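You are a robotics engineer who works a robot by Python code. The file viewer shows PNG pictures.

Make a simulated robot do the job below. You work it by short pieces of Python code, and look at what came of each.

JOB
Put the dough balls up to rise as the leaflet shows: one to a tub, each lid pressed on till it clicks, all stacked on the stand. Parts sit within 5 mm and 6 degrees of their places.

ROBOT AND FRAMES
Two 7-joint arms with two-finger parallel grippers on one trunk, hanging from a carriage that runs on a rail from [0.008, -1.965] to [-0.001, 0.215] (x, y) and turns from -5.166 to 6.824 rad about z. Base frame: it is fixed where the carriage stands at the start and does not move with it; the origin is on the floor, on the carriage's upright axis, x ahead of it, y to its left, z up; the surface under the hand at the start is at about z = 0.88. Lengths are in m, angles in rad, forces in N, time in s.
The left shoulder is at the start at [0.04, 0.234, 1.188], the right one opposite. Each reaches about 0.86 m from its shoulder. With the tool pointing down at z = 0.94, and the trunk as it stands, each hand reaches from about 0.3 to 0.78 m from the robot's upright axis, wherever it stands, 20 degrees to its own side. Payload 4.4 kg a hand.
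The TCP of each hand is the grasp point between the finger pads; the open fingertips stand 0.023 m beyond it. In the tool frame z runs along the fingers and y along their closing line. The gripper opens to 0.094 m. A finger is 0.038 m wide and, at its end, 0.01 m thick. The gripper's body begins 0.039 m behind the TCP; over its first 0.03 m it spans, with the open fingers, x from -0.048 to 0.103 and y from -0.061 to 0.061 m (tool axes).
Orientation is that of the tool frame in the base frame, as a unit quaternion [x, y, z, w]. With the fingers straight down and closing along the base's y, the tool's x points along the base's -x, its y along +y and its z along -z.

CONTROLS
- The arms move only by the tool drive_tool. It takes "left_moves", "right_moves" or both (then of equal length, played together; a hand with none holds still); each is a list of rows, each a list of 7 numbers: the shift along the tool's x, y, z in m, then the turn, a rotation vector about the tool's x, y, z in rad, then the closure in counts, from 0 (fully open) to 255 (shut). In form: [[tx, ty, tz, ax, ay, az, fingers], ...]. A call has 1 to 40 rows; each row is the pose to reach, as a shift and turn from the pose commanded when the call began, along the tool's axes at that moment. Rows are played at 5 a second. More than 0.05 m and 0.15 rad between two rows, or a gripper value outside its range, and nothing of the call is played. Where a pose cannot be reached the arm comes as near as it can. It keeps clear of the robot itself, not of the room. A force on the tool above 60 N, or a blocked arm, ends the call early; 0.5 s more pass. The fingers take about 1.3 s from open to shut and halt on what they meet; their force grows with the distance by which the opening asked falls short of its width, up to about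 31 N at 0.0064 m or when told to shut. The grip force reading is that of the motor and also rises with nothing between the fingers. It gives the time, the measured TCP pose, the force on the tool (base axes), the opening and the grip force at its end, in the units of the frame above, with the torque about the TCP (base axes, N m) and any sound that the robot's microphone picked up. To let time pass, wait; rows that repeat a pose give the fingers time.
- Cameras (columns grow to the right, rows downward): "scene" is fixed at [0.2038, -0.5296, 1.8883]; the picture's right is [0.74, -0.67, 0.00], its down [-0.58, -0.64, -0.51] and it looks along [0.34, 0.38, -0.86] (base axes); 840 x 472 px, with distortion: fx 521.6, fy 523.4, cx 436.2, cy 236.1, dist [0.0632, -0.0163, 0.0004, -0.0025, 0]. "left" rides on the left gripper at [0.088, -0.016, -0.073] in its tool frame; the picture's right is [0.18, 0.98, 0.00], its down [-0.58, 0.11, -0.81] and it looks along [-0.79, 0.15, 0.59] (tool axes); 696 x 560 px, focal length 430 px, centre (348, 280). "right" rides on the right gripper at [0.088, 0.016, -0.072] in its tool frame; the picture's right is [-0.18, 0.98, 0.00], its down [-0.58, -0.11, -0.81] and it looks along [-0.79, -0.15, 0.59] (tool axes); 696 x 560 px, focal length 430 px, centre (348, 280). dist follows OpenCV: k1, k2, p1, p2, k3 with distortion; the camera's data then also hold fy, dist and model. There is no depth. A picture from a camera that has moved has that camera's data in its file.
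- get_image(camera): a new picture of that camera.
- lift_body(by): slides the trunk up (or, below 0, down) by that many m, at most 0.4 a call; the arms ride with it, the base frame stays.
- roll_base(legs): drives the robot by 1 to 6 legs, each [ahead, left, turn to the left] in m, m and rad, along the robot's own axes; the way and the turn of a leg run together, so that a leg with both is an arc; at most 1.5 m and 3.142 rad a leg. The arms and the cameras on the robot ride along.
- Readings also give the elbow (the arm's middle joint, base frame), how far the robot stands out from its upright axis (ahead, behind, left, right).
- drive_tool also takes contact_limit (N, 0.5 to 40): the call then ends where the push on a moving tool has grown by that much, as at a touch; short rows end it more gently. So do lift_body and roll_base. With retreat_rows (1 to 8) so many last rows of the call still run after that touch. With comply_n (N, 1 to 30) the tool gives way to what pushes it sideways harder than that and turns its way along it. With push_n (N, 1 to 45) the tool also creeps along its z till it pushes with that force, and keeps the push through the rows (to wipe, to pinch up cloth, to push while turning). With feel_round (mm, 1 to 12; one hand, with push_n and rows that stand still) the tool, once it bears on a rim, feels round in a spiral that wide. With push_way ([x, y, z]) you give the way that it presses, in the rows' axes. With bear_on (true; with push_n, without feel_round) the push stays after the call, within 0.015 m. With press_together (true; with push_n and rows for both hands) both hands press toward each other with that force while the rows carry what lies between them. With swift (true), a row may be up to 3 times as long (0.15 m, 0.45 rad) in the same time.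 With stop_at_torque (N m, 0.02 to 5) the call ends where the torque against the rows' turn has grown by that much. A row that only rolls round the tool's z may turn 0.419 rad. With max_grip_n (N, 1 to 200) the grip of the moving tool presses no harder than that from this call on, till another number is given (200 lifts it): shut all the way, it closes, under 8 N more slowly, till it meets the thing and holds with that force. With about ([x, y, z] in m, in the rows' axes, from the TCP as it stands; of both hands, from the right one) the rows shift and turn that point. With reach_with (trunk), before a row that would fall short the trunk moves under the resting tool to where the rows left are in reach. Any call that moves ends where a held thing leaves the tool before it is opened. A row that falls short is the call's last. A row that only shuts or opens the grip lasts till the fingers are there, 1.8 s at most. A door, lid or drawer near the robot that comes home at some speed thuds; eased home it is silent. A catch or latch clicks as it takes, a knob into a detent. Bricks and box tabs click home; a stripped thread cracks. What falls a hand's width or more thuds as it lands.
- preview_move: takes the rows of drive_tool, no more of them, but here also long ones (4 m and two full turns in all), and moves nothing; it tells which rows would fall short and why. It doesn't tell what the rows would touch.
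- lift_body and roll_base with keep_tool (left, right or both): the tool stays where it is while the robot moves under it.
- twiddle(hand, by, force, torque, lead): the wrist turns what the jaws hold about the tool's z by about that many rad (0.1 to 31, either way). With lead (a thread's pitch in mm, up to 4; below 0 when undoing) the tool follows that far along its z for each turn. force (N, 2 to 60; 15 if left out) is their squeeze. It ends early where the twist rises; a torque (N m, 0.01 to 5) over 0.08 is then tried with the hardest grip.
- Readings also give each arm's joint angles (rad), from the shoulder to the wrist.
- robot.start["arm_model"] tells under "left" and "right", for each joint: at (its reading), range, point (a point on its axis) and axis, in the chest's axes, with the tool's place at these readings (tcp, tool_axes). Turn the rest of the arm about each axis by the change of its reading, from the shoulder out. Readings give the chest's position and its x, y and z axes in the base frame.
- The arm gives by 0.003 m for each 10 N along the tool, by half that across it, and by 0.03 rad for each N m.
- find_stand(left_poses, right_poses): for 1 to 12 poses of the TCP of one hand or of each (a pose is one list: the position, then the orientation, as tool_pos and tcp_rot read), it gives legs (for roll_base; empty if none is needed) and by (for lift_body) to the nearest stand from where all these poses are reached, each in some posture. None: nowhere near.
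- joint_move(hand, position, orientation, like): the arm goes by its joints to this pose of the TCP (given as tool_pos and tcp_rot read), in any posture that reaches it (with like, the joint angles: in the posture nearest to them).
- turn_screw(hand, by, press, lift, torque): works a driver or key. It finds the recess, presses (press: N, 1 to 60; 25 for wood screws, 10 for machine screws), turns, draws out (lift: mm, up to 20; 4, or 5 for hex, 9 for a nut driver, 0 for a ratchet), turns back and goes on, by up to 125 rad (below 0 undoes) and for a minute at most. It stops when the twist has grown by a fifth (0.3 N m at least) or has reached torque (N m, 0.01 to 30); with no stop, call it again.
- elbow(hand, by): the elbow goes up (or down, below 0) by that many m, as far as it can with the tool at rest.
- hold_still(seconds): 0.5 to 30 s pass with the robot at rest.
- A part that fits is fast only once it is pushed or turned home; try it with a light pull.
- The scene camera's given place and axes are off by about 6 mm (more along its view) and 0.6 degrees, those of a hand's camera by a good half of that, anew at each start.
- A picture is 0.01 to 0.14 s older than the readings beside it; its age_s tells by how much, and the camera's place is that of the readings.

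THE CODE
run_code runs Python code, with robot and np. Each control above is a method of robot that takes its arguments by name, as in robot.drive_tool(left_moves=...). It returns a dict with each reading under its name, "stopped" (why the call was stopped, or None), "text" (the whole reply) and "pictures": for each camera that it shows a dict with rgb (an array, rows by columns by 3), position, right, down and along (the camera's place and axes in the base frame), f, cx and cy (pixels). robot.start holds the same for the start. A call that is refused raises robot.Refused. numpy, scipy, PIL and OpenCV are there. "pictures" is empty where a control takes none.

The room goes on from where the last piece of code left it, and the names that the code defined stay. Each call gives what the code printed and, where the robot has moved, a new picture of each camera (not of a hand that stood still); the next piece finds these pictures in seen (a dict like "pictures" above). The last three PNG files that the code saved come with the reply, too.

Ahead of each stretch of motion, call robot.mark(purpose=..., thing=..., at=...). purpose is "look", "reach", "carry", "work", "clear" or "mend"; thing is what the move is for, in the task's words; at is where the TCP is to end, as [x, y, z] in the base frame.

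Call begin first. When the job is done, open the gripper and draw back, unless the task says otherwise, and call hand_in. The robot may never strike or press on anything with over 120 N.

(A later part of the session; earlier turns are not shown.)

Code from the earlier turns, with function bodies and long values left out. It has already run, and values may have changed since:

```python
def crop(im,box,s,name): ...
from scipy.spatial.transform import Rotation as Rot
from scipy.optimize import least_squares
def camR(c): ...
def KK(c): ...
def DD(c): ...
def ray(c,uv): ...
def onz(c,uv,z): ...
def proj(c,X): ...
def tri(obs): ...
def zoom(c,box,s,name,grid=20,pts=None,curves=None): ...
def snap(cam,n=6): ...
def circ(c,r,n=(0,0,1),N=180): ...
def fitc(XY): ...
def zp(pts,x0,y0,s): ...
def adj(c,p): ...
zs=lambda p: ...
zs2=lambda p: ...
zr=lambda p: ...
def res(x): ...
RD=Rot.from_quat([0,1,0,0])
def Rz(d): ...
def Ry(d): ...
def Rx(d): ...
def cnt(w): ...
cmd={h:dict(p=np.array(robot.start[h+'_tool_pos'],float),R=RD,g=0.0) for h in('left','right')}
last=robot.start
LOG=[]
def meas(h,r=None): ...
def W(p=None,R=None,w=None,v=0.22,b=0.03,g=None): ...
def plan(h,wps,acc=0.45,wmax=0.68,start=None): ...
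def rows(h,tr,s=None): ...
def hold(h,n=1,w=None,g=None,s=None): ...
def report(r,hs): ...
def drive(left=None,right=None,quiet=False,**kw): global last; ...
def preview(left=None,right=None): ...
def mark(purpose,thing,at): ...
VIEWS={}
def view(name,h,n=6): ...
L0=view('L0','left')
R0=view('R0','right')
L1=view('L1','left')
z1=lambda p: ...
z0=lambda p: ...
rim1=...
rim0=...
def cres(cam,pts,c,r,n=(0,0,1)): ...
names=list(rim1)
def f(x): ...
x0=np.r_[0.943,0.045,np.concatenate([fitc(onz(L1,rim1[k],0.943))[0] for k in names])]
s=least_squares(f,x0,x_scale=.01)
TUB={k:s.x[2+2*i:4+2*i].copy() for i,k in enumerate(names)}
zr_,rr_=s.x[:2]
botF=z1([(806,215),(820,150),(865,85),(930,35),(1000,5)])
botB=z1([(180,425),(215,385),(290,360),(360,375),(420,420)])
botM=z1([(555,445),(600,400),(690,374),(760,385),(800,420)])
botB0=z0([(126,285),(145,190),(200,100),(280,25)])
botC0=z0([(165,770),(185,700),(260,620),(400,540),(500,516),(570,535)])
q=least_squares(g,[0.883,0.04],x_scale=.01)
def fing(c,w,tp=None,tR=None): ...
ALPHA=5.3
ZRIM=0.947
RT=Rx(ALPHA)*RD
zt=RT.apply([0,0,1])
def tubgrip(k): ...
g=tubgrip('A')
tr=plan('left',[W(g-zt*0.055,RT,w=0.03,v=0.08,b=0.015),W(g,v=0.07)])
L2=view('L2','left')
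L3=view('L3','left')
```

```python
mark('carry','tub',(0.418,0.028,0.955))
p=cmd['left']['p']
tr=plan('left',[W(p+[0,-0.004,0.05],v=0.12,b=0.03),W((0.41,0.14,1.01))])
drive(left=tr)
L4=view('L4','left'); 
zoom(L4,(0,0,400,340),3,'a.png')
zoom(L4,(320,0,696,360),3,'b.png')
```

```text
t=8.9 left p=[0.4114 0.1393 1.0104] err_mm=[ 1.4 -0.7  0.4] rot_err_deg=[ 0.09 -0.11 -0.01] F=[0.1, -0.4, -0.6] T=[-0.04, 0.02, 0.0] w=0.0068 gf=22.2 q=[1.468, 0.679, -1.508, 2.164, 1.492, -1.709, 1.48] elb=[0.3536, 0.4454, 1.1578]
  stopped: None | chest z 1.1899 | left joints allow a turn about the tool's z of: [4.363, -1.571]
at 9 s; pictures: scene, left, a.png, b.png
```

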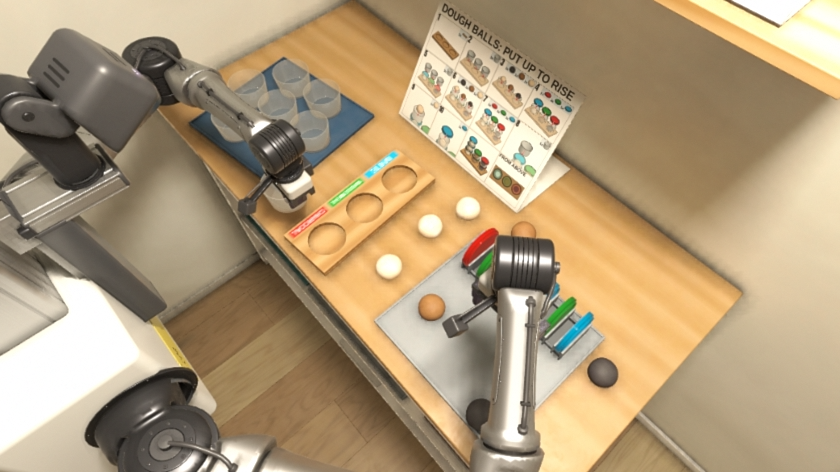

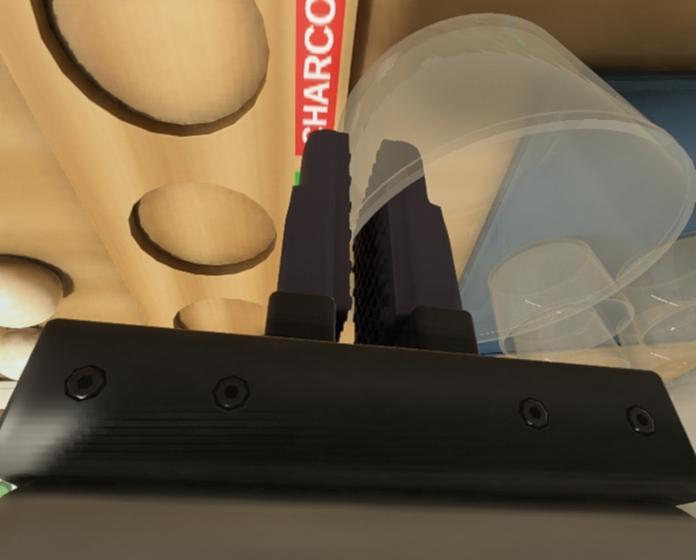

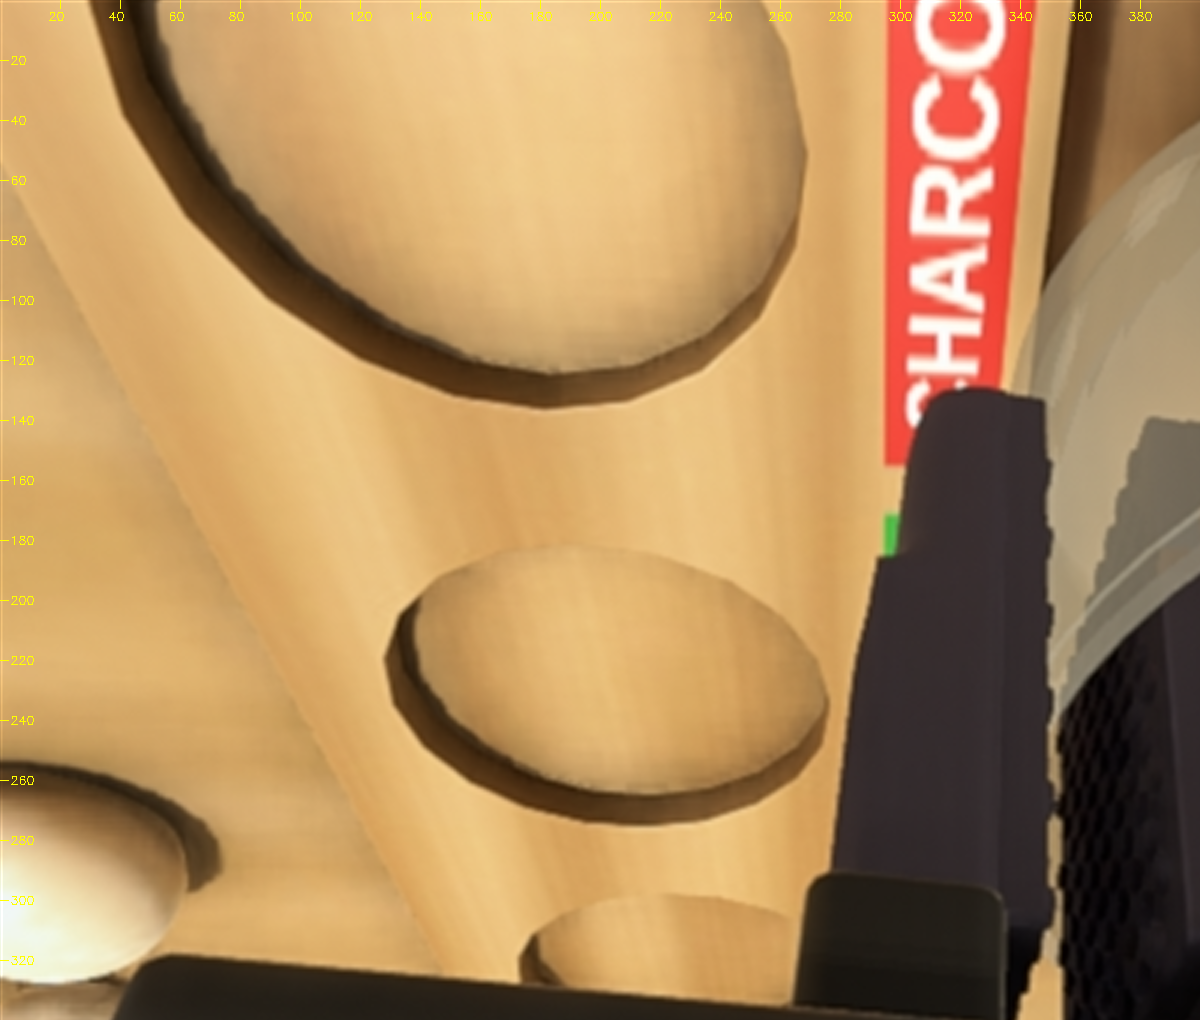

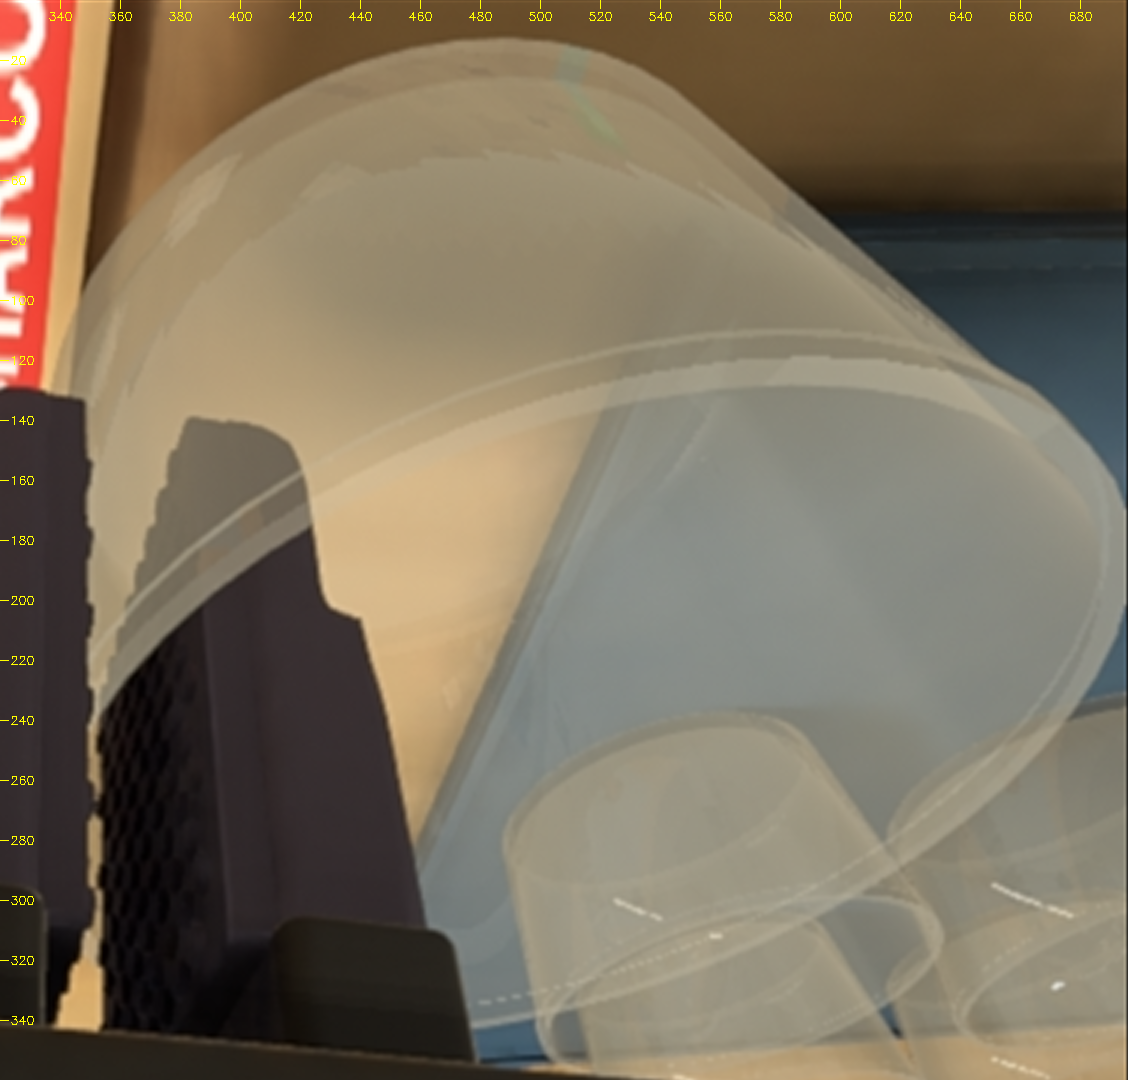

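```python
from scipy.ndimage import map_coordinates, gaussian_filter
MOUNT={'left':dict(p=np.array([0.0875,-0.0163,-0.0726]),M=np.array([[0.1835,0.983,0],[-0.5808,0.1084,-0.8068],[-0.7931,0.148,0.5908]])),
       'right':dict(p=np.array([0.088,0.0163,-0.0724]),M=np.array([[-0.1835,0.983,0],[-0.5808,-0.1084,-0.8068],[-0.7931,-0.148,0.5908]]))}
for m in MOUNT.values():
    u,_,vt=np.linalg.svd(m['M']); m['M']=u@vt
CAL={'left':np.zeros(6),'right':np.zeros(6)}
def tcam(c,cal=None):
    "camera in its own tool frame"
    h=c['hand']; m=MOUNT[h]; cal=CAL[h] if cal is None else cal; d=dict(c); M=Rot.from_rotvec(cal[3:]).apply(m['M'])
    d['position']=m['p']+cal[:3]; d['right'],d['down'],d['along']=M; return d
def wcam(c,cal=None,a=0.7):
    d=tcam(c,cal); p=a*c['cp']+(1-a)*c['tp']; R=c['tR']
    d['position']=p+R.apply(d['position'])
    for k in('right','down','along'): d[k]=R.apply(d[k])
    d['P'],d['Rt']=p,R
    return d
for k,c in VIEWS.items():
    if 'hand' in c: print(k,c['tR'].inv().apply(c['position']-c['cp']),c['tp']-c['cp'],c['tR'].inv().apply(c['along']))
def refine(c,pts,nrm,rng=3,sig=0.8,sign=0):
    "move points along their normals to the strongest colour edge"
    im=c['rgb'].astype(float); ts=np.arange(-rng-1,rng+1.01,0.25); out=[];st=[]
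    tan=np.c_[-nrm[:,1],nrm[:,0]]
    Q=pts[:,None,None,:]+ts[None,:,None,None]*nrm[:,None,None,:]+np.arange(-2,3)[None,None,:,None]*tan[:,None,None,:]
    V=np.stack([map_coordinates(im[...,k],[Q[...,1],Q[...,0]],order=1,mode='nearest').mean(2) for k in range(3)],-1)
    G=gaussian_filter(V,(0,sig*4,0),order=(0,1,0))*4
    Mg=np.linalg.norm(G,axis=2) if sign==0 else sign*G.sum(2)/np.sqrt(3)
    Mg=Mg[:,4:-4]; tt=ts[4:-4]; j=Mg.argmax(1); ok=(j>0)&(j<len(tt)-1)
    return pts+tt[j][:,None]*nrm, Mg.max(1)*ok
def snap_pts(c,pts,cen,rng=2,**k):
    pts=np.array(pts,float); n=pts-np.array(cen); n/=np.linalg.norm(n,axis=1,keepdims=True); return refine(c,pts,n,rng,**k)[0]
z4=lambda p:zp(p,0,0,3)
red4=z4([(92,10),(122,112),(185,215),(268,297),(360,358),(452,395),(545,408),(630,400),(703,370),(760,317),(796,243),(807,153),(790,55)])
grn4=z4([(385,658),(392,700),(422,745),(467,780),(527,806),(592,822),(657,825),(718,813),(768,790),(808,755),(830,707),(820,668),(785,617),(735,583),(400,610),(440,575)])
blu4=z4([(519,960),(528,935),(560,913),(610,899),(680,894),(750,905)])
zz=lambda p:zp(p,200,0,2.5)
blu0=zz([(214,190),(222,140),(245,108),(285,80),(335,72),(385,84),(425,113),(450,155),(457,200),(446,245),(416,281),(376,301),(333,306),(290,296),(250,270),(224,232)])
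def f(x):
    z,r=x[:2]; c0=np.r_[x[2:4],z]; d=np.r_[x[4:6],0]
    A=wcam(L4);B=wcam(L0)
    return np.r_[cres(A,red4,c0,r),cres(A,grn4,c0+d,r),cres(A,blu4,c0+2*d,r),cres(B,blu0,c0+2*d,r)]
s=least_squares(f,[0.9,0.042,0.418,0.072,0.11,0.008],x_scale=.01); print(s.x,np.round(s.fun,1))
ZST,RST=s.x[:2]; HOLE={k:s.x[2:4]+i*s.x[4:6] for i,k in enumerate(('red','green','blue'))}; print(HOLE)
flo=z4([(158,15),(200,135),(270,235),(360,312),(460,360),(550,373),(630,366),(700,340)])
q=least_squares(lambda x:cres(wcam(L4),flo,np.r_[HOLE['red'],x[0]],RST),[0.89],x_scale=.01); print('floor',q.x,q.fun)
# tub model from standing view
z2=lambda p:zp(p,130,0,2.4)
rim2=z2([(493,660),(503,735),(545,795),(620,832),(1000,797),(1150,727),(1260,640),(1325,560),(1351,475),(1335,405),(1280,358),(1100,326),(940,347),(800,393),(660,470),(560,555)])
bot2=z2([(506,350),(530,265),(590,185),(680,118),(780,78),(860,67),(940,78),(1000,110)])
C2=wcam(L2)
s=least_squares(lambda x:np.r_[cres(C2,rim2,x[:3],0.0466),cres(C2,bot2,np.r_[x[:2],x[2]-x[3]],x[4])],[0.46,0.377,0.947,0.056,0.0405],x_scale=.01); print('tub standing',s.x,np.round(s.fun,1))
HT,RB=s.x[3:5]
zb=lambda p:zp(p,320,0,3)
rim4=zb([(130,640),(200,575),(330,484),(480,415),(640,372),(800,355),(920,363),(1010,381),(1080,428),(1122,495),(1122,620),(1075,712),(990,795),(880,868),(740,940),(600,995),(480,1028)])
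bot4=zb([(62,345),(90,280),(160,193),(260,114),(380,58),(500,38),(590,50),(660,82)])
T4=tcam(L4)
def ft(x,cam=T4,rim=rim4,bot=bot4):
    n=np.array([x[3],x[4],-1]);n/=np.linalg.norm(n); return np.r_[cres(cam,rim,x[:3],0.0466,n),cres(cam,bot,x[:3]-HT*n,RB,n)]
s=least_squares(ft,[0,0.043,0,0,0.09],x_scale=.01); print('in hand',s.x,np.degrees(np.arctan(s.x[3:])),np.round(s.fun,1))
n=np.array([s.x[3],s.x[4],-1]);n/=np.linalg.norm(n); print('axis world',L4['tR'].apply(n),'bottom centre in tool',s.x[:3]-HT*n)
TIH=s.x.copy()
zoom(L4,(320,0,696,360),3,'b.png',curves=[proj(T4,circ(s.x[:3],0.0466,n,120)),proj(T4,circ(s.x[:3]-HT*n,RB,n,90))])
```

```text
L0 [ 0.0866 -0.0171 -0.0723] [0. 0. 0.] [-0.793   0.1481  0.5909]
R0 [ 0.0891  0.0161 -0.0723] [0. 0. 0.] [-0.7933 -0.1494  0.5903]
L1 [ 0.087  -0.0162 -0.0732] [0.0004 0.0003 0.    ] [-0.793   0.1491  0.5907]
L2 [ 0.0876 -0.0173 -0.072 ] [-0.0006 -0.0005  0.0009] [-0.7933  0.148   0.5907]
L3 [ 0.0873 -0.0176 -0.0738] [-0.0006 -0.0004  0.001 ] [-0.7911  0.1509  0.5927]
L4 [ 0.0872 -0.0174 -0.0742] [ 0.0014 -0.0007  0.0004] [-0.793   0.1489  0.5906]
[0.9026 0.0421 0.4166 0.0755 0.1111 0.009 ] [ 0.4  0.7  0.7  0.1  0.1  0.3 -0.2  0.2  0.6  0.6  0.4  0.7  1.2 -0.3  0.1  0.3  0.2 -0.4 -0.3 -0.4 -1.4 -2.3 -2.1  0.1 -0.5  0.1 -0.3  0.1 -0.4 -0.5  0.6
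  0.3 -0.4 -0.6 -1.  -0.5  0.1 -0.4 -0.1 -0.5 -0.5 -0.3 -0.2  0.3  0.9  0.6 -0.1 -0.4 -0.7 -0.5 -0.6]
{'red': array([0.4166, 0.0755]), 'green': array([0.5276, 0.0845]), 'blue': array([0.6387, 0.0934])}
floor [0.8914] [-8.3231 -4.1432 -0.6412  1.9165  3.3083  2.5409  2.4886  2.8652]
tub standing [0.4599 0.3772 0.9481 0.057  0.0404] [ 1.6 -0.5  1.6  2.  -0.6 -1.  -2.7 -2.1 -0.8  2.7  2.8  0.1 -0.9 -1.5 -2.4 -1.9  0.4  0.9  0.2 -0.4 -0.3  0.   0.1 -0.7]
in hand [ 0.0034  0.0426  0.0004 -0.0025  0.1091] [-0.1431  6.2274] [ 0.7  0.2  0.9  0.6 -0.5 -1.2 -1.1  1.5  0.6 -0.3  1.1  2.2  0.3 -2.1 -2.6 -0.9  1.5  0.8  0.8 -0.7 -1.2 -0.6 -0.1 -0.3 -0.7]
axis world [0.0005 0.0147 0.9999] bottom centre in tool [0.0035 0.0364 0.0571]
at 9 s; pictures: b.png
```

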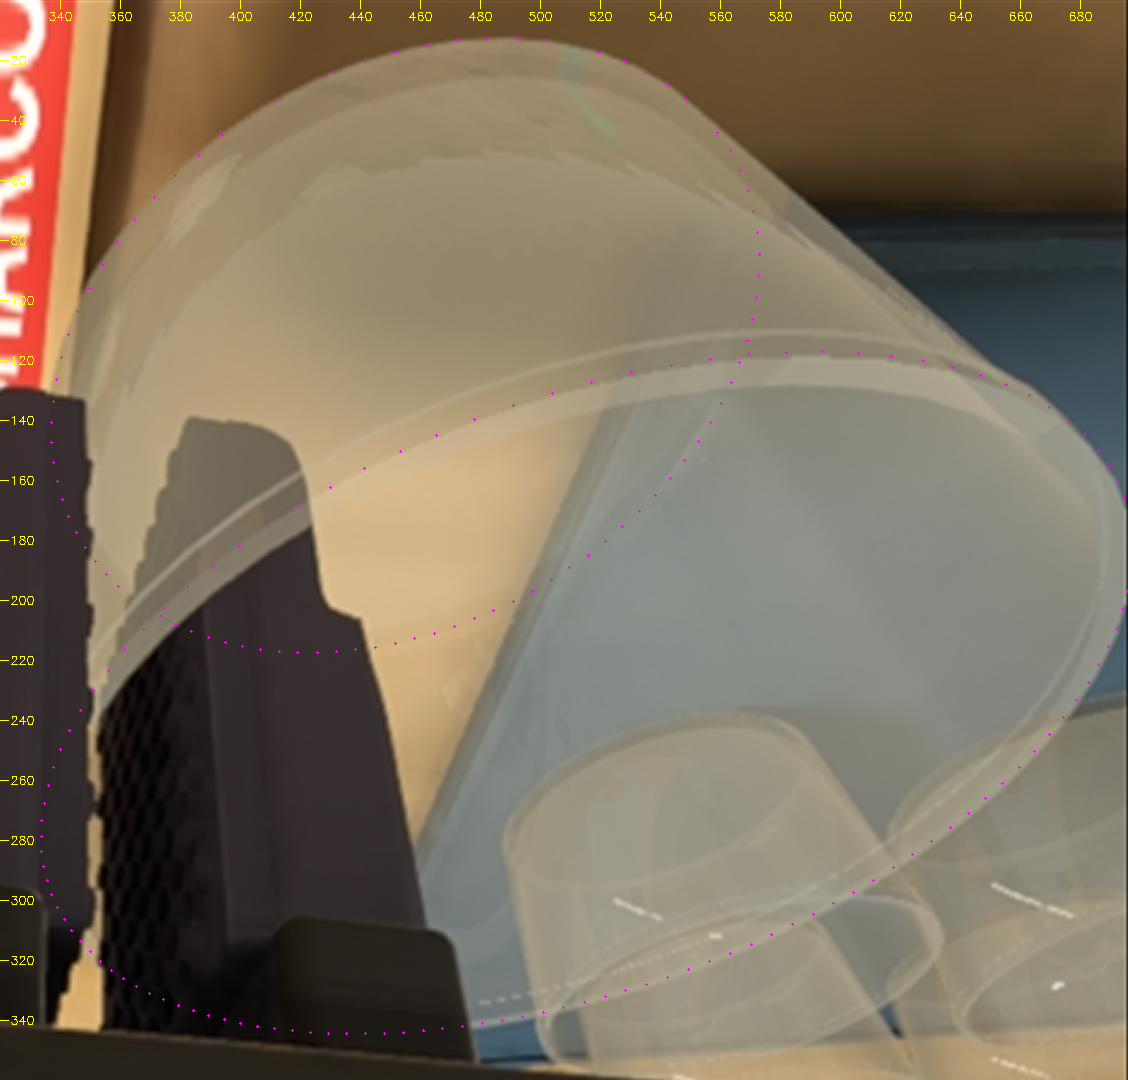

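```python
def tubpose(x):
    n=np.array([x[3],x[4],-1]);n/=np.linalg.norm(n); return x[:3]-HT*n,n
def level(R,n):
    "smallest turn of R that makes the tool-frame vector n point up"
    a=R.apply(n); ax=np.cross(a,[0,0,1]); s=np.linalg.norm(ax)
    return R if s<1e-9 else Rot.from_rotvec(ax/s*np.arctan2(s,a[2]))*R
b,n=tubpose(TIH); Rp=level(RT,n)
tgt=np.r_[HOLE['red'],ZST+0.006]-Rp.apply(b); print(tgt)
tr=plan('left',[W(tgt+[0,0,0.03],Rp,b=0.025),W(tgt,v=0.06)])
drive(left=tr)
L5=view('L5','left'); C=wcam(L5)
zoom(L5,(300,0,696,300),3.3,'a.png',curves=[proj(C,circ(np.r_[HOLE['red'],ZST],RST,N=90)),proj(tcam(L5),circ(b,RB,n,40))])
```

```text
[0.42   0.0331 0.9614]
t=10.7 left p=[0.4211 0.032  0.9602] err_mm=[ 1.1 -1.1 -1.2] rot_err_deg=[-0.15 -0.09 -0.01] F=[0.2, 0.2, -1.7] T=[-0.03, 0.01, -0.02] w=0.0068 gf=22.1 q=[1.407, 0.37, -1.58, 1.957, 1.403, -1.672, 1.588] elb=[0.3955, 0.3451, 1.1301]
  stopped: None | chest z 1.1875 | left joints allow a turn about the tool's z of: [4.538, -1.396]
at 11 s; pictures: scene, left, a.png
```

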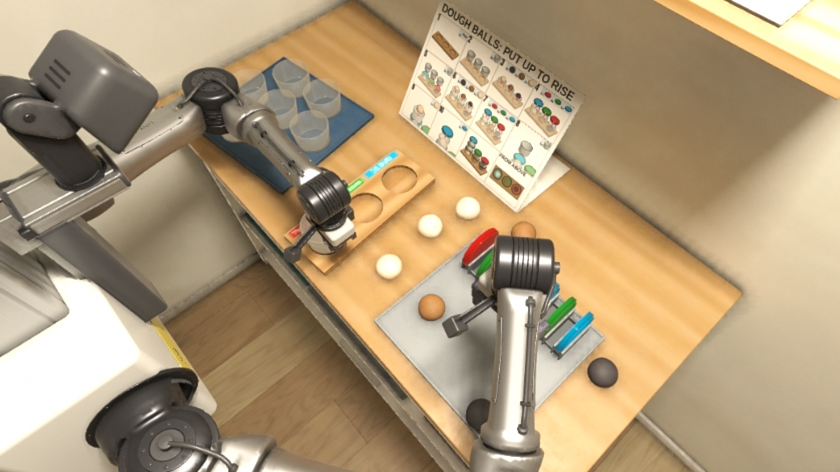

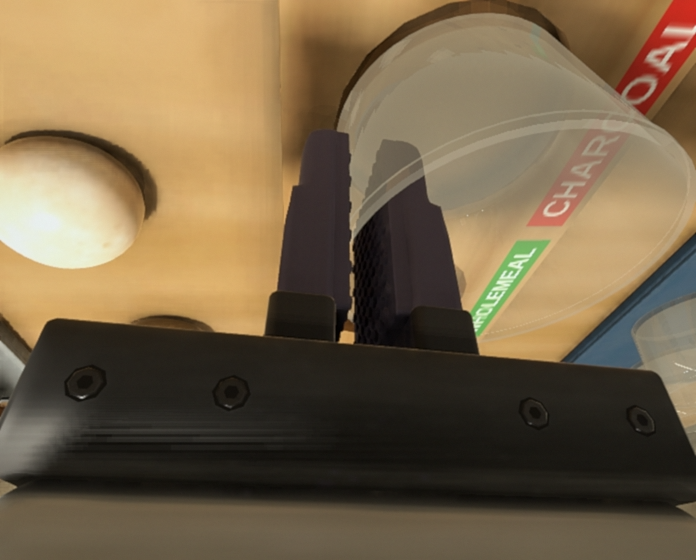

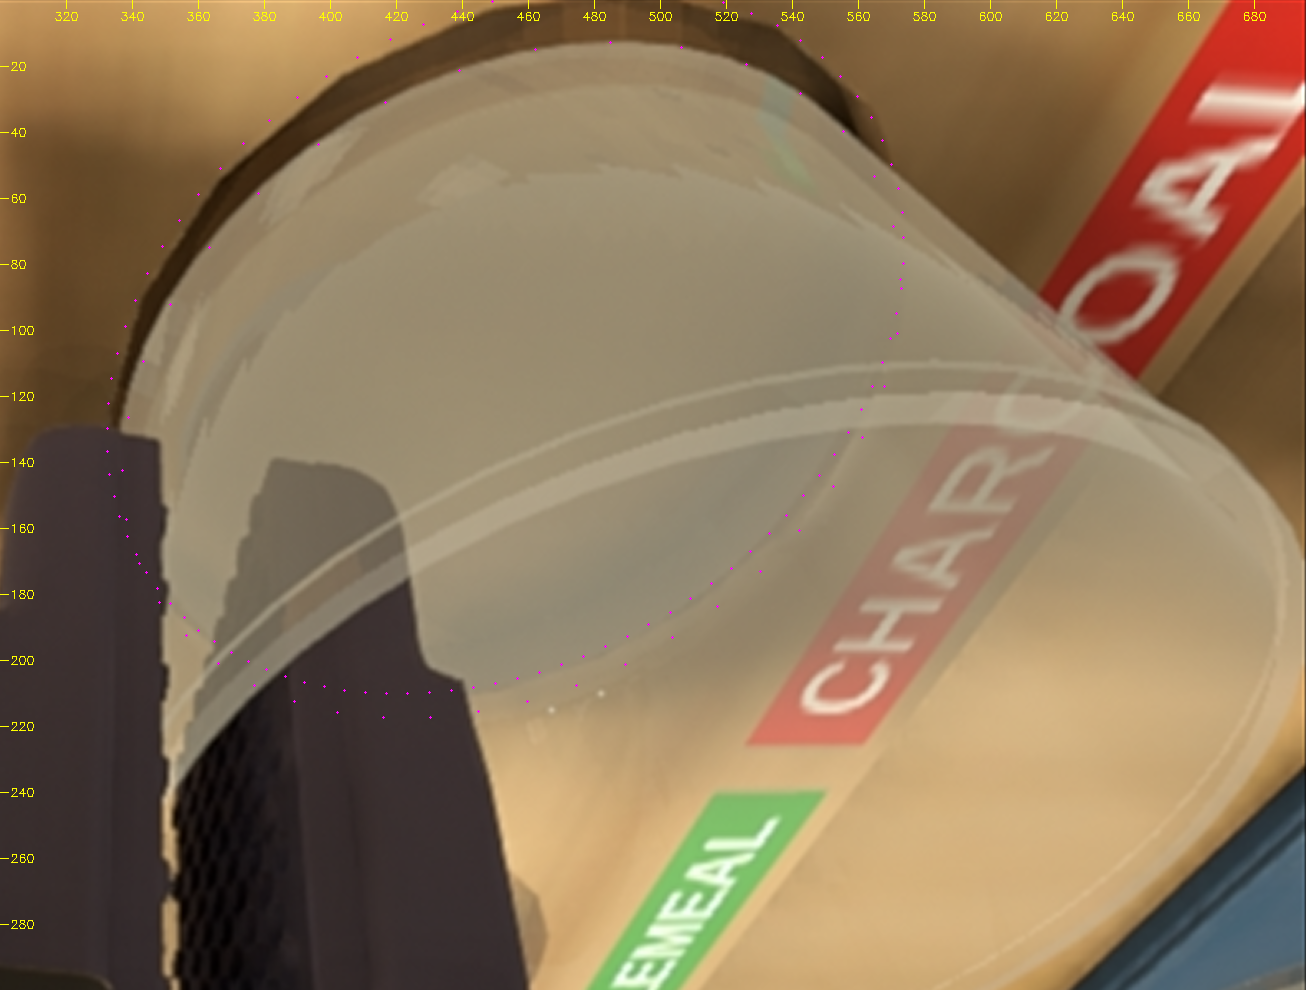

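```python
za=lambda p:zp(p,300,0,3.3)
print(tri([(wcam(L5),za([(745,744)])[0]),(wcam(L4),(295,155))]),tri([(wcam(L5),za([(713,792)])[0]),(wcam(L4),(294.7,171.5))]))
red5=za([(112,410),(140,305),(218,183),(338,77),(480,18),(560,3),(720,6),(790,35),(835,85),(860,135)])
def f(x):
    z,r=x[:2]; c0=np.r_[x[2:4],z]; d=np.r_[x[4:6],0]
    A=wcam(L4);B=wcam(L0)
    return np.r_[cres(A,red4,c0,r),cres(A,grn4,c0+d,r),cres(A,blu4,c0+2*d,r),cres(B,blu0,c0+2*d,r),cres(wcam(L5),red5,c0,r)]
s=least_squares(f,[0.9,0.042,0.418,0.072,0.11,0.008],x_scale=.01); print(s.x,np.round(s.fun,1))
for z in (0.900,0.9026,0.905):
    print(z,fitc(onz(wcam(L5),red5,z)), least_squares(lambda x:cres(wcam(L5),red5,np.r_[x,z],0.042),[0.41,0.07],x_scale=.01).x)
C=wcam(L5); print('tub bottom',C['P']+C['Rt'].apply(b))
```

```text
(array([0.4628, 0.1324, 0.9038]), [array([ 0.2243, -0.5629]), array([-0.1444,  0.547 ])]) (array([0.4734, 0.1331, 0.9038]), [array([ 0.187 , -0.4835]), array([-0.1299,  0.468 ])])
[0.9027 0.0419 0.417  0.0756 0.1107 0.0089] [ 1.6  1.3  0.8 -0.1 -0.2 -0.2 -0.7 -0.4  0.1  0.3  0.5  1.1  2.1  0.2  0.4  0.5  0.3 -0.4 -0.3 -0.4 -1.4 -2.2 -1.9  0.4 -0.   0.7  0.2  0.7  0.2 -0.4  0.6
  0.3 -0.3 -0.5 -0.8 -0.3  0.2 -0.4 -0.2 -0.6 -0.5 -0.2  0.   0.6  1.3  1.   0.4 -0.  -0.3 -0.2 -0.3 -0.5 -0.7 -0.7  0.2 -1.3 -1.6  1.5  2.4 -0.6 -3.3]
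0.9 (array([0.4184, 0.0768]), np.float64(0.042313870125881094), np.float64(0.0006913553919479856)) [0.418  0.0767]
0.9026 (array([0.4167, 0.0755]), np.float64(0.04147502116564004), np.float64(0.0006776496555096281)) [0.4172 0.0758]
0.905 (array([0.4151, 0.0742]), np.float64(0.040700699048503285), np.float64(0.0006649982064879517)) [0.4165 0.0749]
tub bottom [0.417  0.075  0.9081]
at 11 s; pictures: none, as the robot has not moved
```

```python
ZST=0.9028
p=cmd['left']['p']+[0.0002,0.0006,0]
tr=plan('left',[W(p+[0,0,-0.003],v=0.012,b=0),W(p+[0,0,-0.019],v=0.012)])
drive(left=tr,contact_limit=3)
L6=view('L6','left'); C=tcam(L6)
print('bottom z',(L6['tp']+L6['tR'].apply(b)))
zoom(L6,(300,0,696,300),3.3,'a.png',curves=[proj(wcam(L6),circ(np.r_[HOLE['red'],ZST],RST,N=90)),proj(C,circ(b,RB,n,40))])
```

```text
t=13.1 left p=[0.4206 0.0324 0.946 ] err_mm=[ 0.4 -1.3  3.6] rot_err_deg=[-0.15 -0.09 -0.01] F=[0.7, -1.4, 0.4] T=[-0.01, 0.04, 0.0] w=0.0068 gf=22.1 q=[1.382, 0.374, -1.595, 1.951, 1.374, -1.656, 1.583] elb=[0.3932, 0.3417, 1.1204]
  stopped: stopped in row 9 (left hand): the force on the tool changed by as much as was asked; the commanded pose now lies on the row's line, as far along as the tool got | chest z 1.1875 | left joints allow a turn about the tool's z of: [4.538, -1.396] / stopped in row 9 (left hand): the force on the tool changed by as much as was asked; the commanded pose now lies on the row's line, as far along as the tool got
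bottom z [0.4173 0.0746 0.8931]
at 13 s; pictures: scene, left, a.png
```

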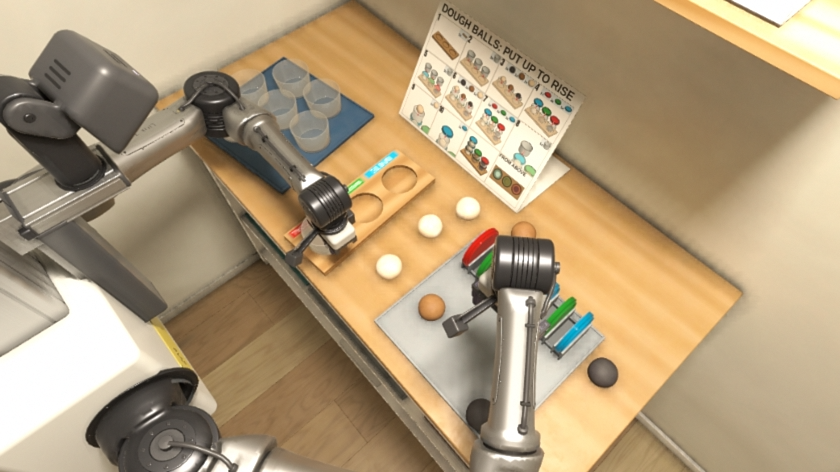

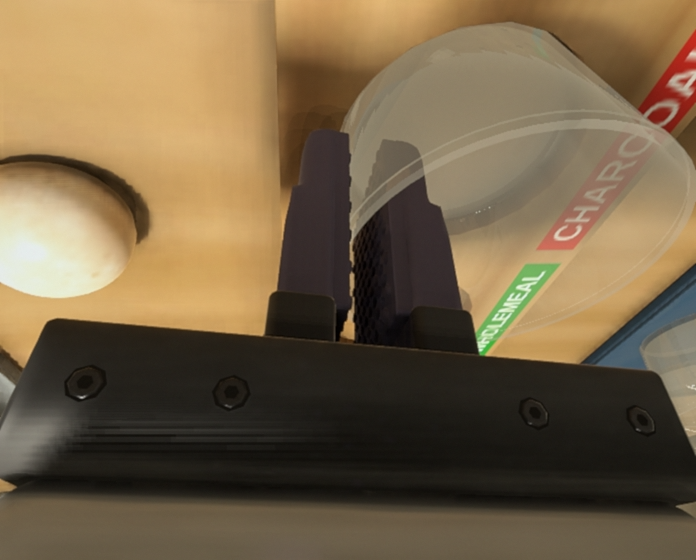

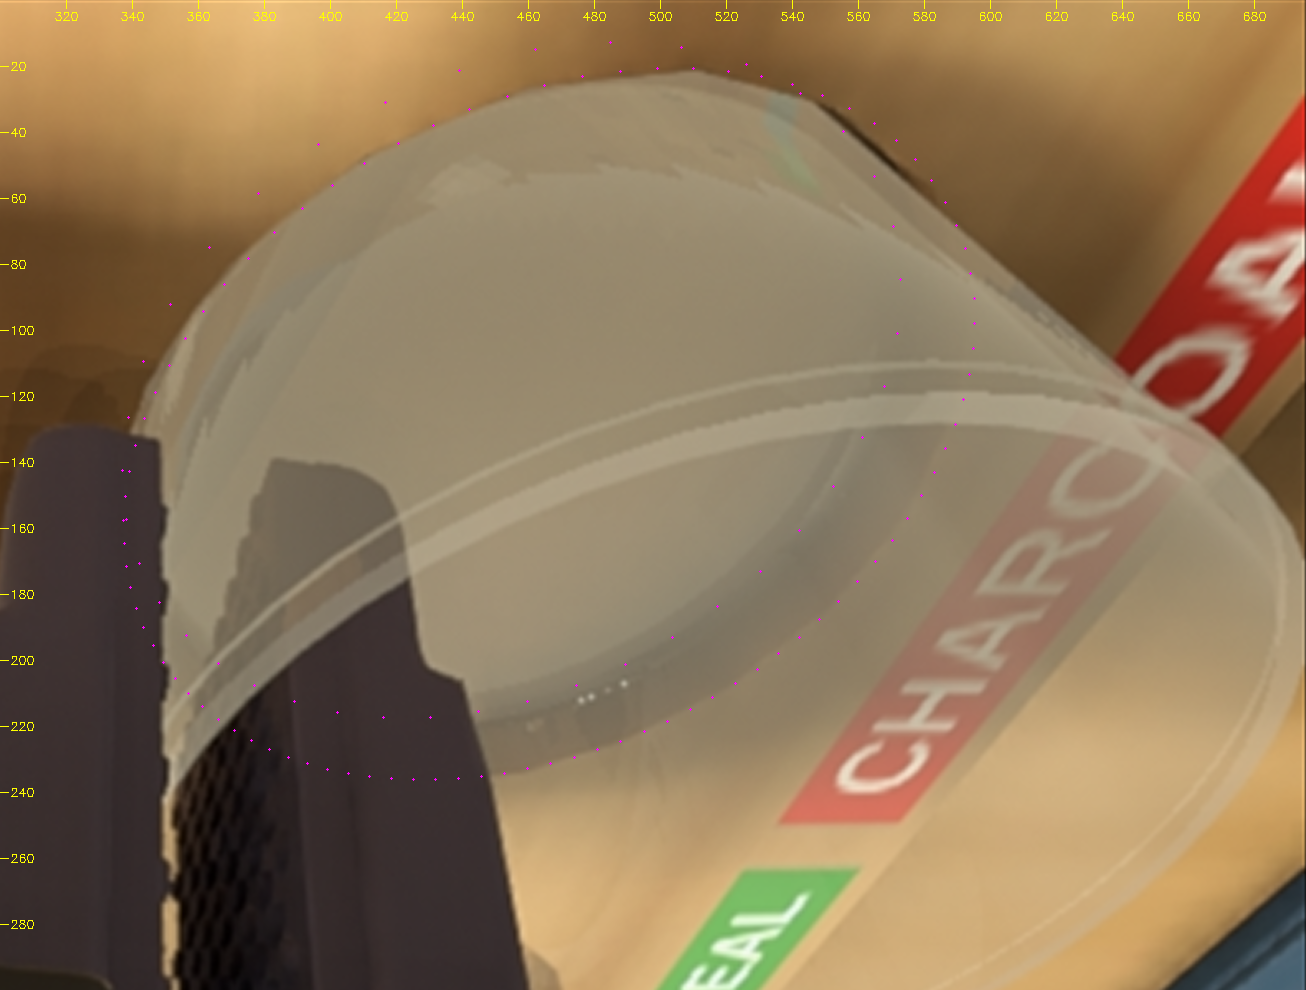

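```python
def drive(left=None,right=None,quiet=False,**kw):
    global last
    tr={h:list(t) for h,t in(('left',left),('right',right)) if t}
    N=max(len(t) for t in tr.values())
    for h in tr: tr[h]+= [tr[h][-1]]*(N-len(tr[h]))
    for i in range(0,N,40):
        st={h:cmd[h]['p'].copy() for h in tr}
        r=robot.drive_tool(**{h+'_moves':rows(h,t[i:i+40]) for h,t in tr.items()},**kw); last=r; LOG.append(r['text'])
        for h,t in tr.items():
            e=t[i:i+40][-1]; cmd[h]=dict(p=e['p'].copy(),R=e['R'],g=e['g'])
        if r['stopped']:
            for h,t in tr.items():
                Q=np.array([st[h]]+[q['p'] for q in t[i:i+40]]); m=meas(h)[0]
                D=np.concatenate([np.linspace(Q[j],Q[j+1],50) for j in range(len(Q)-1)]); j=np.argmin(np.linalg.norm(D-m,axis=1))
                cmd[h]=dict(p=D[j].copy(),R=t[i+j//50]['R'],g=t[i+j//50]['g'])
        if not quiet or r['stopped']: report(r,tr.keys())
        if r['stopped']: break
    return r
def report(r,hs):
    for h in hs:
        p,R=meas(h,r)
        print(f"t={r['t']} {h} p={p} err_mm={np.round((p-cmd[h]['p'])*1e3,1)} rot_err={np.round(np.degrees((R*cmd[h]['R'].inv()).as_rotvec()),2)} F={r[h+'_wrist_force']} T={r[h+'_torque']} w={r[h+'_gripper_width']} gf={r[h+'_gripper_force']} q={r[h+'_joint angles']}")
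    ex=[l for l in r['text'].split('\n') if not l.startswith(('left_','right_','t:','trunk','robot x','stands','chest','left joints','right joints'))]
    if ex: print('   >>',' / '.join(ex))
cmd['left']['p']=np.array([0.4202,0.0337,0.946])
ZFLOOR=0.8935; ZRIM=0.9475
RT=Rp; zt=RT.apply([0,0,1])
def tubgrip(k): return np.r_[TUB[k],ZRIM]-RT.apply(TIH[:3])
def next_tub(k,zsafe=1.0):
    p=cmd['left']['p'].copy(); g=tubgrip(k)
    mark('clear','tub',p-zt*0.045)
    drive(left=hold('left',1,w=0.028),quiet=True)
    mark('reach','tub',g)
    up=p-zt*max(0.05,zsafe-p[2]); ov=g-zt*max(0.055,(up[2]-g[2])*0.9)
    drive(left=plan('left',[W(up,v=0.12,b=0.02),W(ov,RT,b=0.02),W(g,v=0.07)]))
next_tub('B')
L7=view('L7','left')
zoom(L7,(130,0,696,380),2.4,'a.png',curves=[proj(wcam(L7),circ(np.r_[TUB['B'],ZRIM],rr_,N=90)),proj(wcam(L7),circ(np.r_[TUB['B'],ZRIM-HT],RB,N=60))])
```

```text
t=17.3 left p=[0.5679 0.2916 0.9441] err_mm=[-0.  -1.7  0.8] rot_err=[-0.15 -0.09 -0.01] F=[0.5, -0.3, -0.4] T=[-0.02, -0.02, -0.03] w=0.0282 gf=0.1 q=[1.395, 0.805, -1.541, 1.587, 1.37, -1.55, 0.791]
at 17 s; pictures: scene, left, a.png
```

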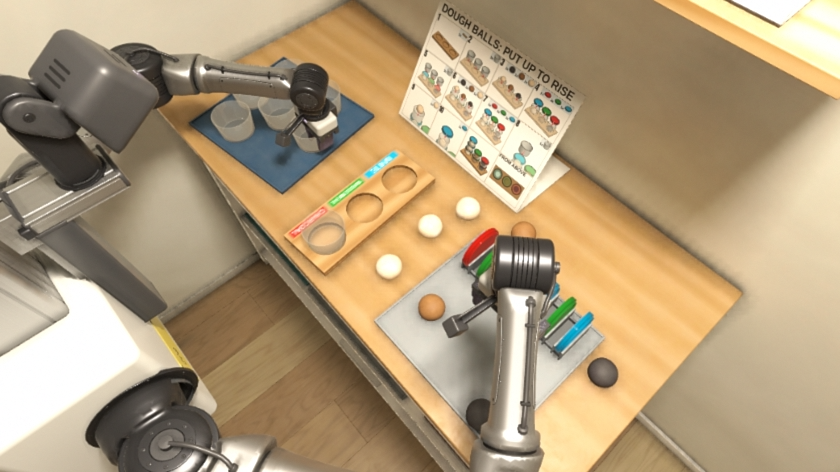

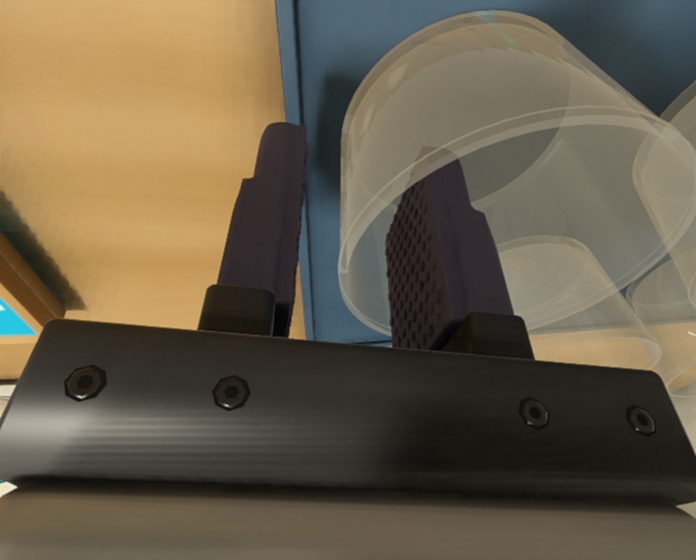

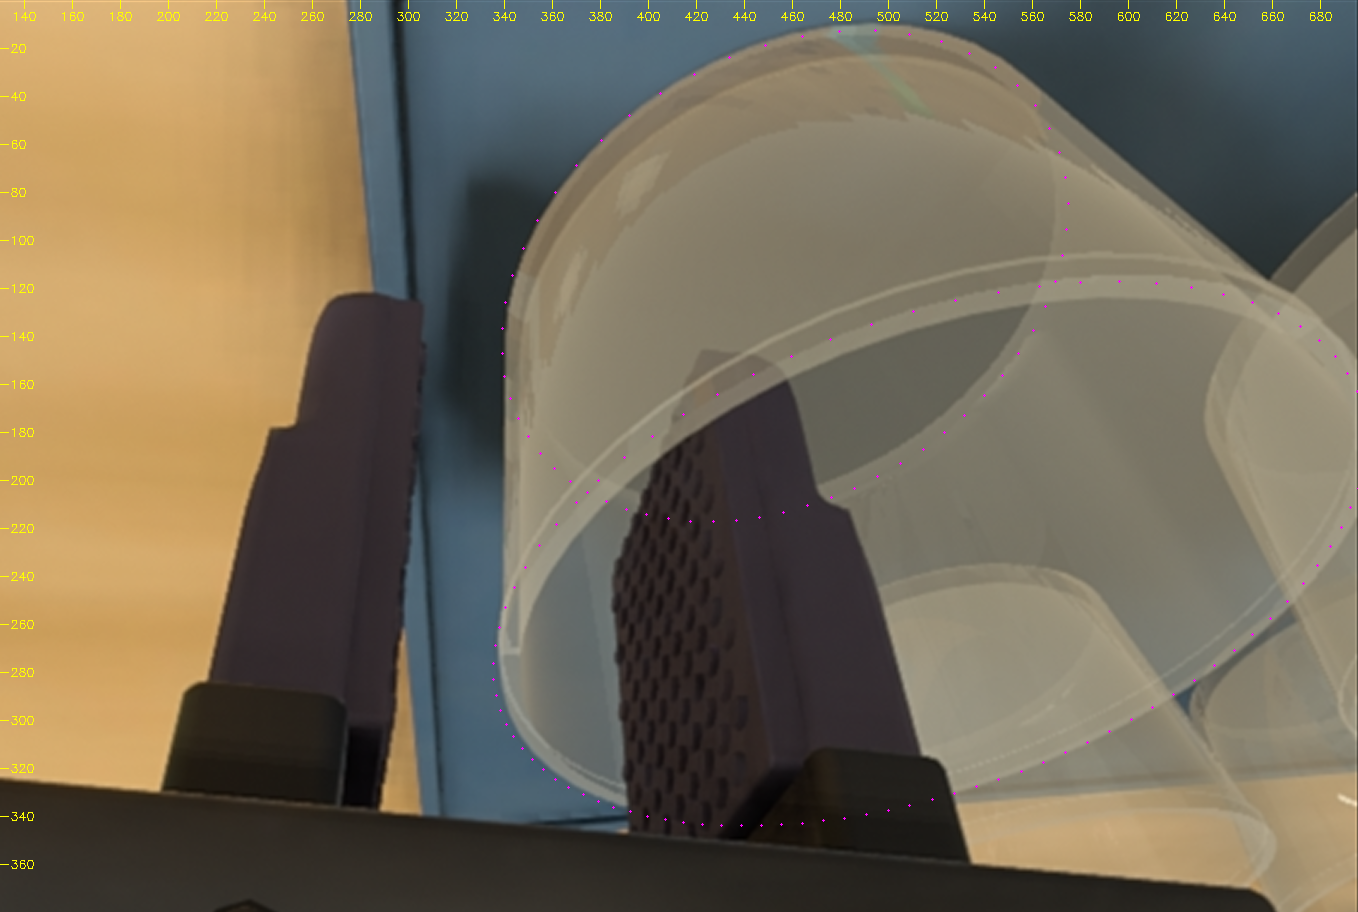

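```python
def arc(c,r,n,a0,a1,N):
    n=np.array(n,float); n/=np.linalg.norm(n); ex=np.array([1.,0,0]); ex-=n*(ex@n); ex/=np.linalg.norm(ex); ey=np.array([0,1.,0]); ey-=n*(ey@n)+ex*(ey@ex); ey/=np.linalg.norm(ey)
    t=np.radians(np.linspace(a0,a1,N))[:,None]; return np.array(c)+r*(np.cos(t)*ex+np.sin(t)*ey)
def edgepts(cam,c,r,n,a0,a1,N,rng=4,sign=0,minst=1.0):
    p=proj(cam,arc(c,r,n,a0,a1,N)); q=proj(cam,arc(c,r,n,a0+.5,a1+.5,N)); t=q-p; t/=np.linalg.norm(t,axis=1,keepdims=True); nr=np.c_[t[:,1],-t[:,0]]
    o=proj(cam,arc(c,r*1.02,n,a0,a1,N))-p; nr*=np.sign((o*nr).sum(1))[:,None]
    H,Wd=cam['rgb'].shape[:2]; e,st=refine(cam,p,nr,rng,sign=sign)
    ok=(st>minst)&(p[:,0]>3)&(p[:,0]<Wd-4)&(p[:,1]>2)&(p[:,1]<H-4); return e[ok]
def fit_inhand(v,x0=None,show=None):
    cam=tcam(v); x=np.array(TIH if x0 is None else x0)
    for rng in (6,3,2.5):
        n=np.array([x[3],x[4],-1]);n/=np.linalg.norm(n)
        e1=edgepts(cam,x[:3],0.0466,n,70,165,30,rng); e2=edgepts(cam,x[:3],0.0443,n,-55,45,30,rng,sign=1); e3=edgepts(cam,x[:3]-HT*n,RB,n,-70,25,30,rng)
        def f(y):
            n=np.array([y[3],y[4],-1]);n/=np.linalg.norm(n)
            return np.r_[cres(cam,e1,y[:3],0.0466,n),cres(cam,e2,y[:3],0.0443,n),cres(cam,e3,y[:3]-HT*n,RB,n)]
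        s=least_squares(f,x,x_scale=.01,loss='soft_l1',f_scale=0.7); x=s.x
    n=np.array([x[3],x[4],-1]);n/=np.linalg.norm(n)
    print('in hand',x[:3],np.degrees(np.arctan(x[3:])),'bottom',x[:3]-HT*n,'med res',np.round(np.median(np.abs(s.fun)),2),len(s.fun))
    if show: zoom(v,(300,0,696,360),3,show,curves=[proj(cam,circ(x[:3],0.0466,n,90)),proj(cam,circ(x[:3]-HT*n,RB,n,60))],pts=np.r_[e1,e2,e3])
    return x
for v in (L4,L5,L6): fit_inhand(v)
def carry_tub(xy,z,zsafe,name):
    drive(left=hold('left',1,g=255),max_grip_n=16)
    v=view(name+'g','left'); x=fit_inhand(v); b,n=tubpose(x); R=level(RT,n)
    tgt=np.r_[xy,z]-R.apply(b); p=cmd['left']['p']; mark('carry','tub',tgt-[0,0,0.012])
    zs=max(zsafe,tgt[2]+0.03)
    drive(left=plan('left',[W(np.r_[p[:2],max(zsafe,zs-0.03)],v=0.14,b=0.03),W(np.r_[tgt[:2],zs],R,b=0.022),W(tgt,v=0.07)]))
    v=view(name,'left'); x=fit_inhand(v,x,'b.png'); return v,x
L8,x8=carry_tub(HOLE['green'],ZST+0.006,1.012,'L8')
b,n=tubpose(x8); C=wcam(L8); print('tub bottom',C['P']+C['Rt'].apply(b),HOLE['green'])
zoom(L8,(300,0,696,300),3.3,'a.png',curves=[proj(C,circ(np.r_[HOLE['green'],ZST],RST,N=90)),proj(tcam(L8),circ(b,RB,n,40))])
```

```text
in hand [ 0.0036  0.042  -0.0003] [-0.1222  5.9963] bottom [0.0037 0.0361 0.0564] med res 0.02 83
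in hand [ 0.0037  0.042  -0.0004] [-0.1372  6.0253] bottom [0.0038 0.036  0.0563] med res 0.03 87
in hand [ 0.0036  0.0421 -0.0003] [0.0283 6.0989] bottom [0.0036 0.036  0.0564] med res 0.3 84
t=18.6 left p=[0.5675 0.2919 0.944 ] err_mm=[-0.4 -1.4  0.7] rot_err=[-0.15 -0.09 -0.01] F=[-0.7, 1.4, 0.6] T=[0.0, 0.04, 0.01] w=0.0072 gf=15.9 q=[1.393, 0.806, -1.541, 1.588, 1.37, -1.55, 0.791]
in hand [0.0047 0.042  0.0003] [-0.1363  6.1445] bottom [0.0048 0.0359 0.057 ] med res 0.18 88
t=21.7 left p=[0.5325 0.0435 0.9611] err_mm=[ 0.2  0.8 -0.5] rot_err=[-0.07 -0.09 -0.01] F=[-0.2, 0.9, 0.4] T=[0.04, -0.01, 0.01] w=0.0072 gf=15.9 q=[1.431, 0.326, -1.555, 1.578, 1.403, -1.644, 1.251]
in hand [0.0047 0.042  0.0003] [-0.1119  6.2053] bottom [0.0048 0.0359 0.0569] med res 0.22 89
tub bottom [0.5277 0.0846 0.9086] [0.5276 0.0845]
at 22 s; pictures: scene, left, b.png, a.png
```

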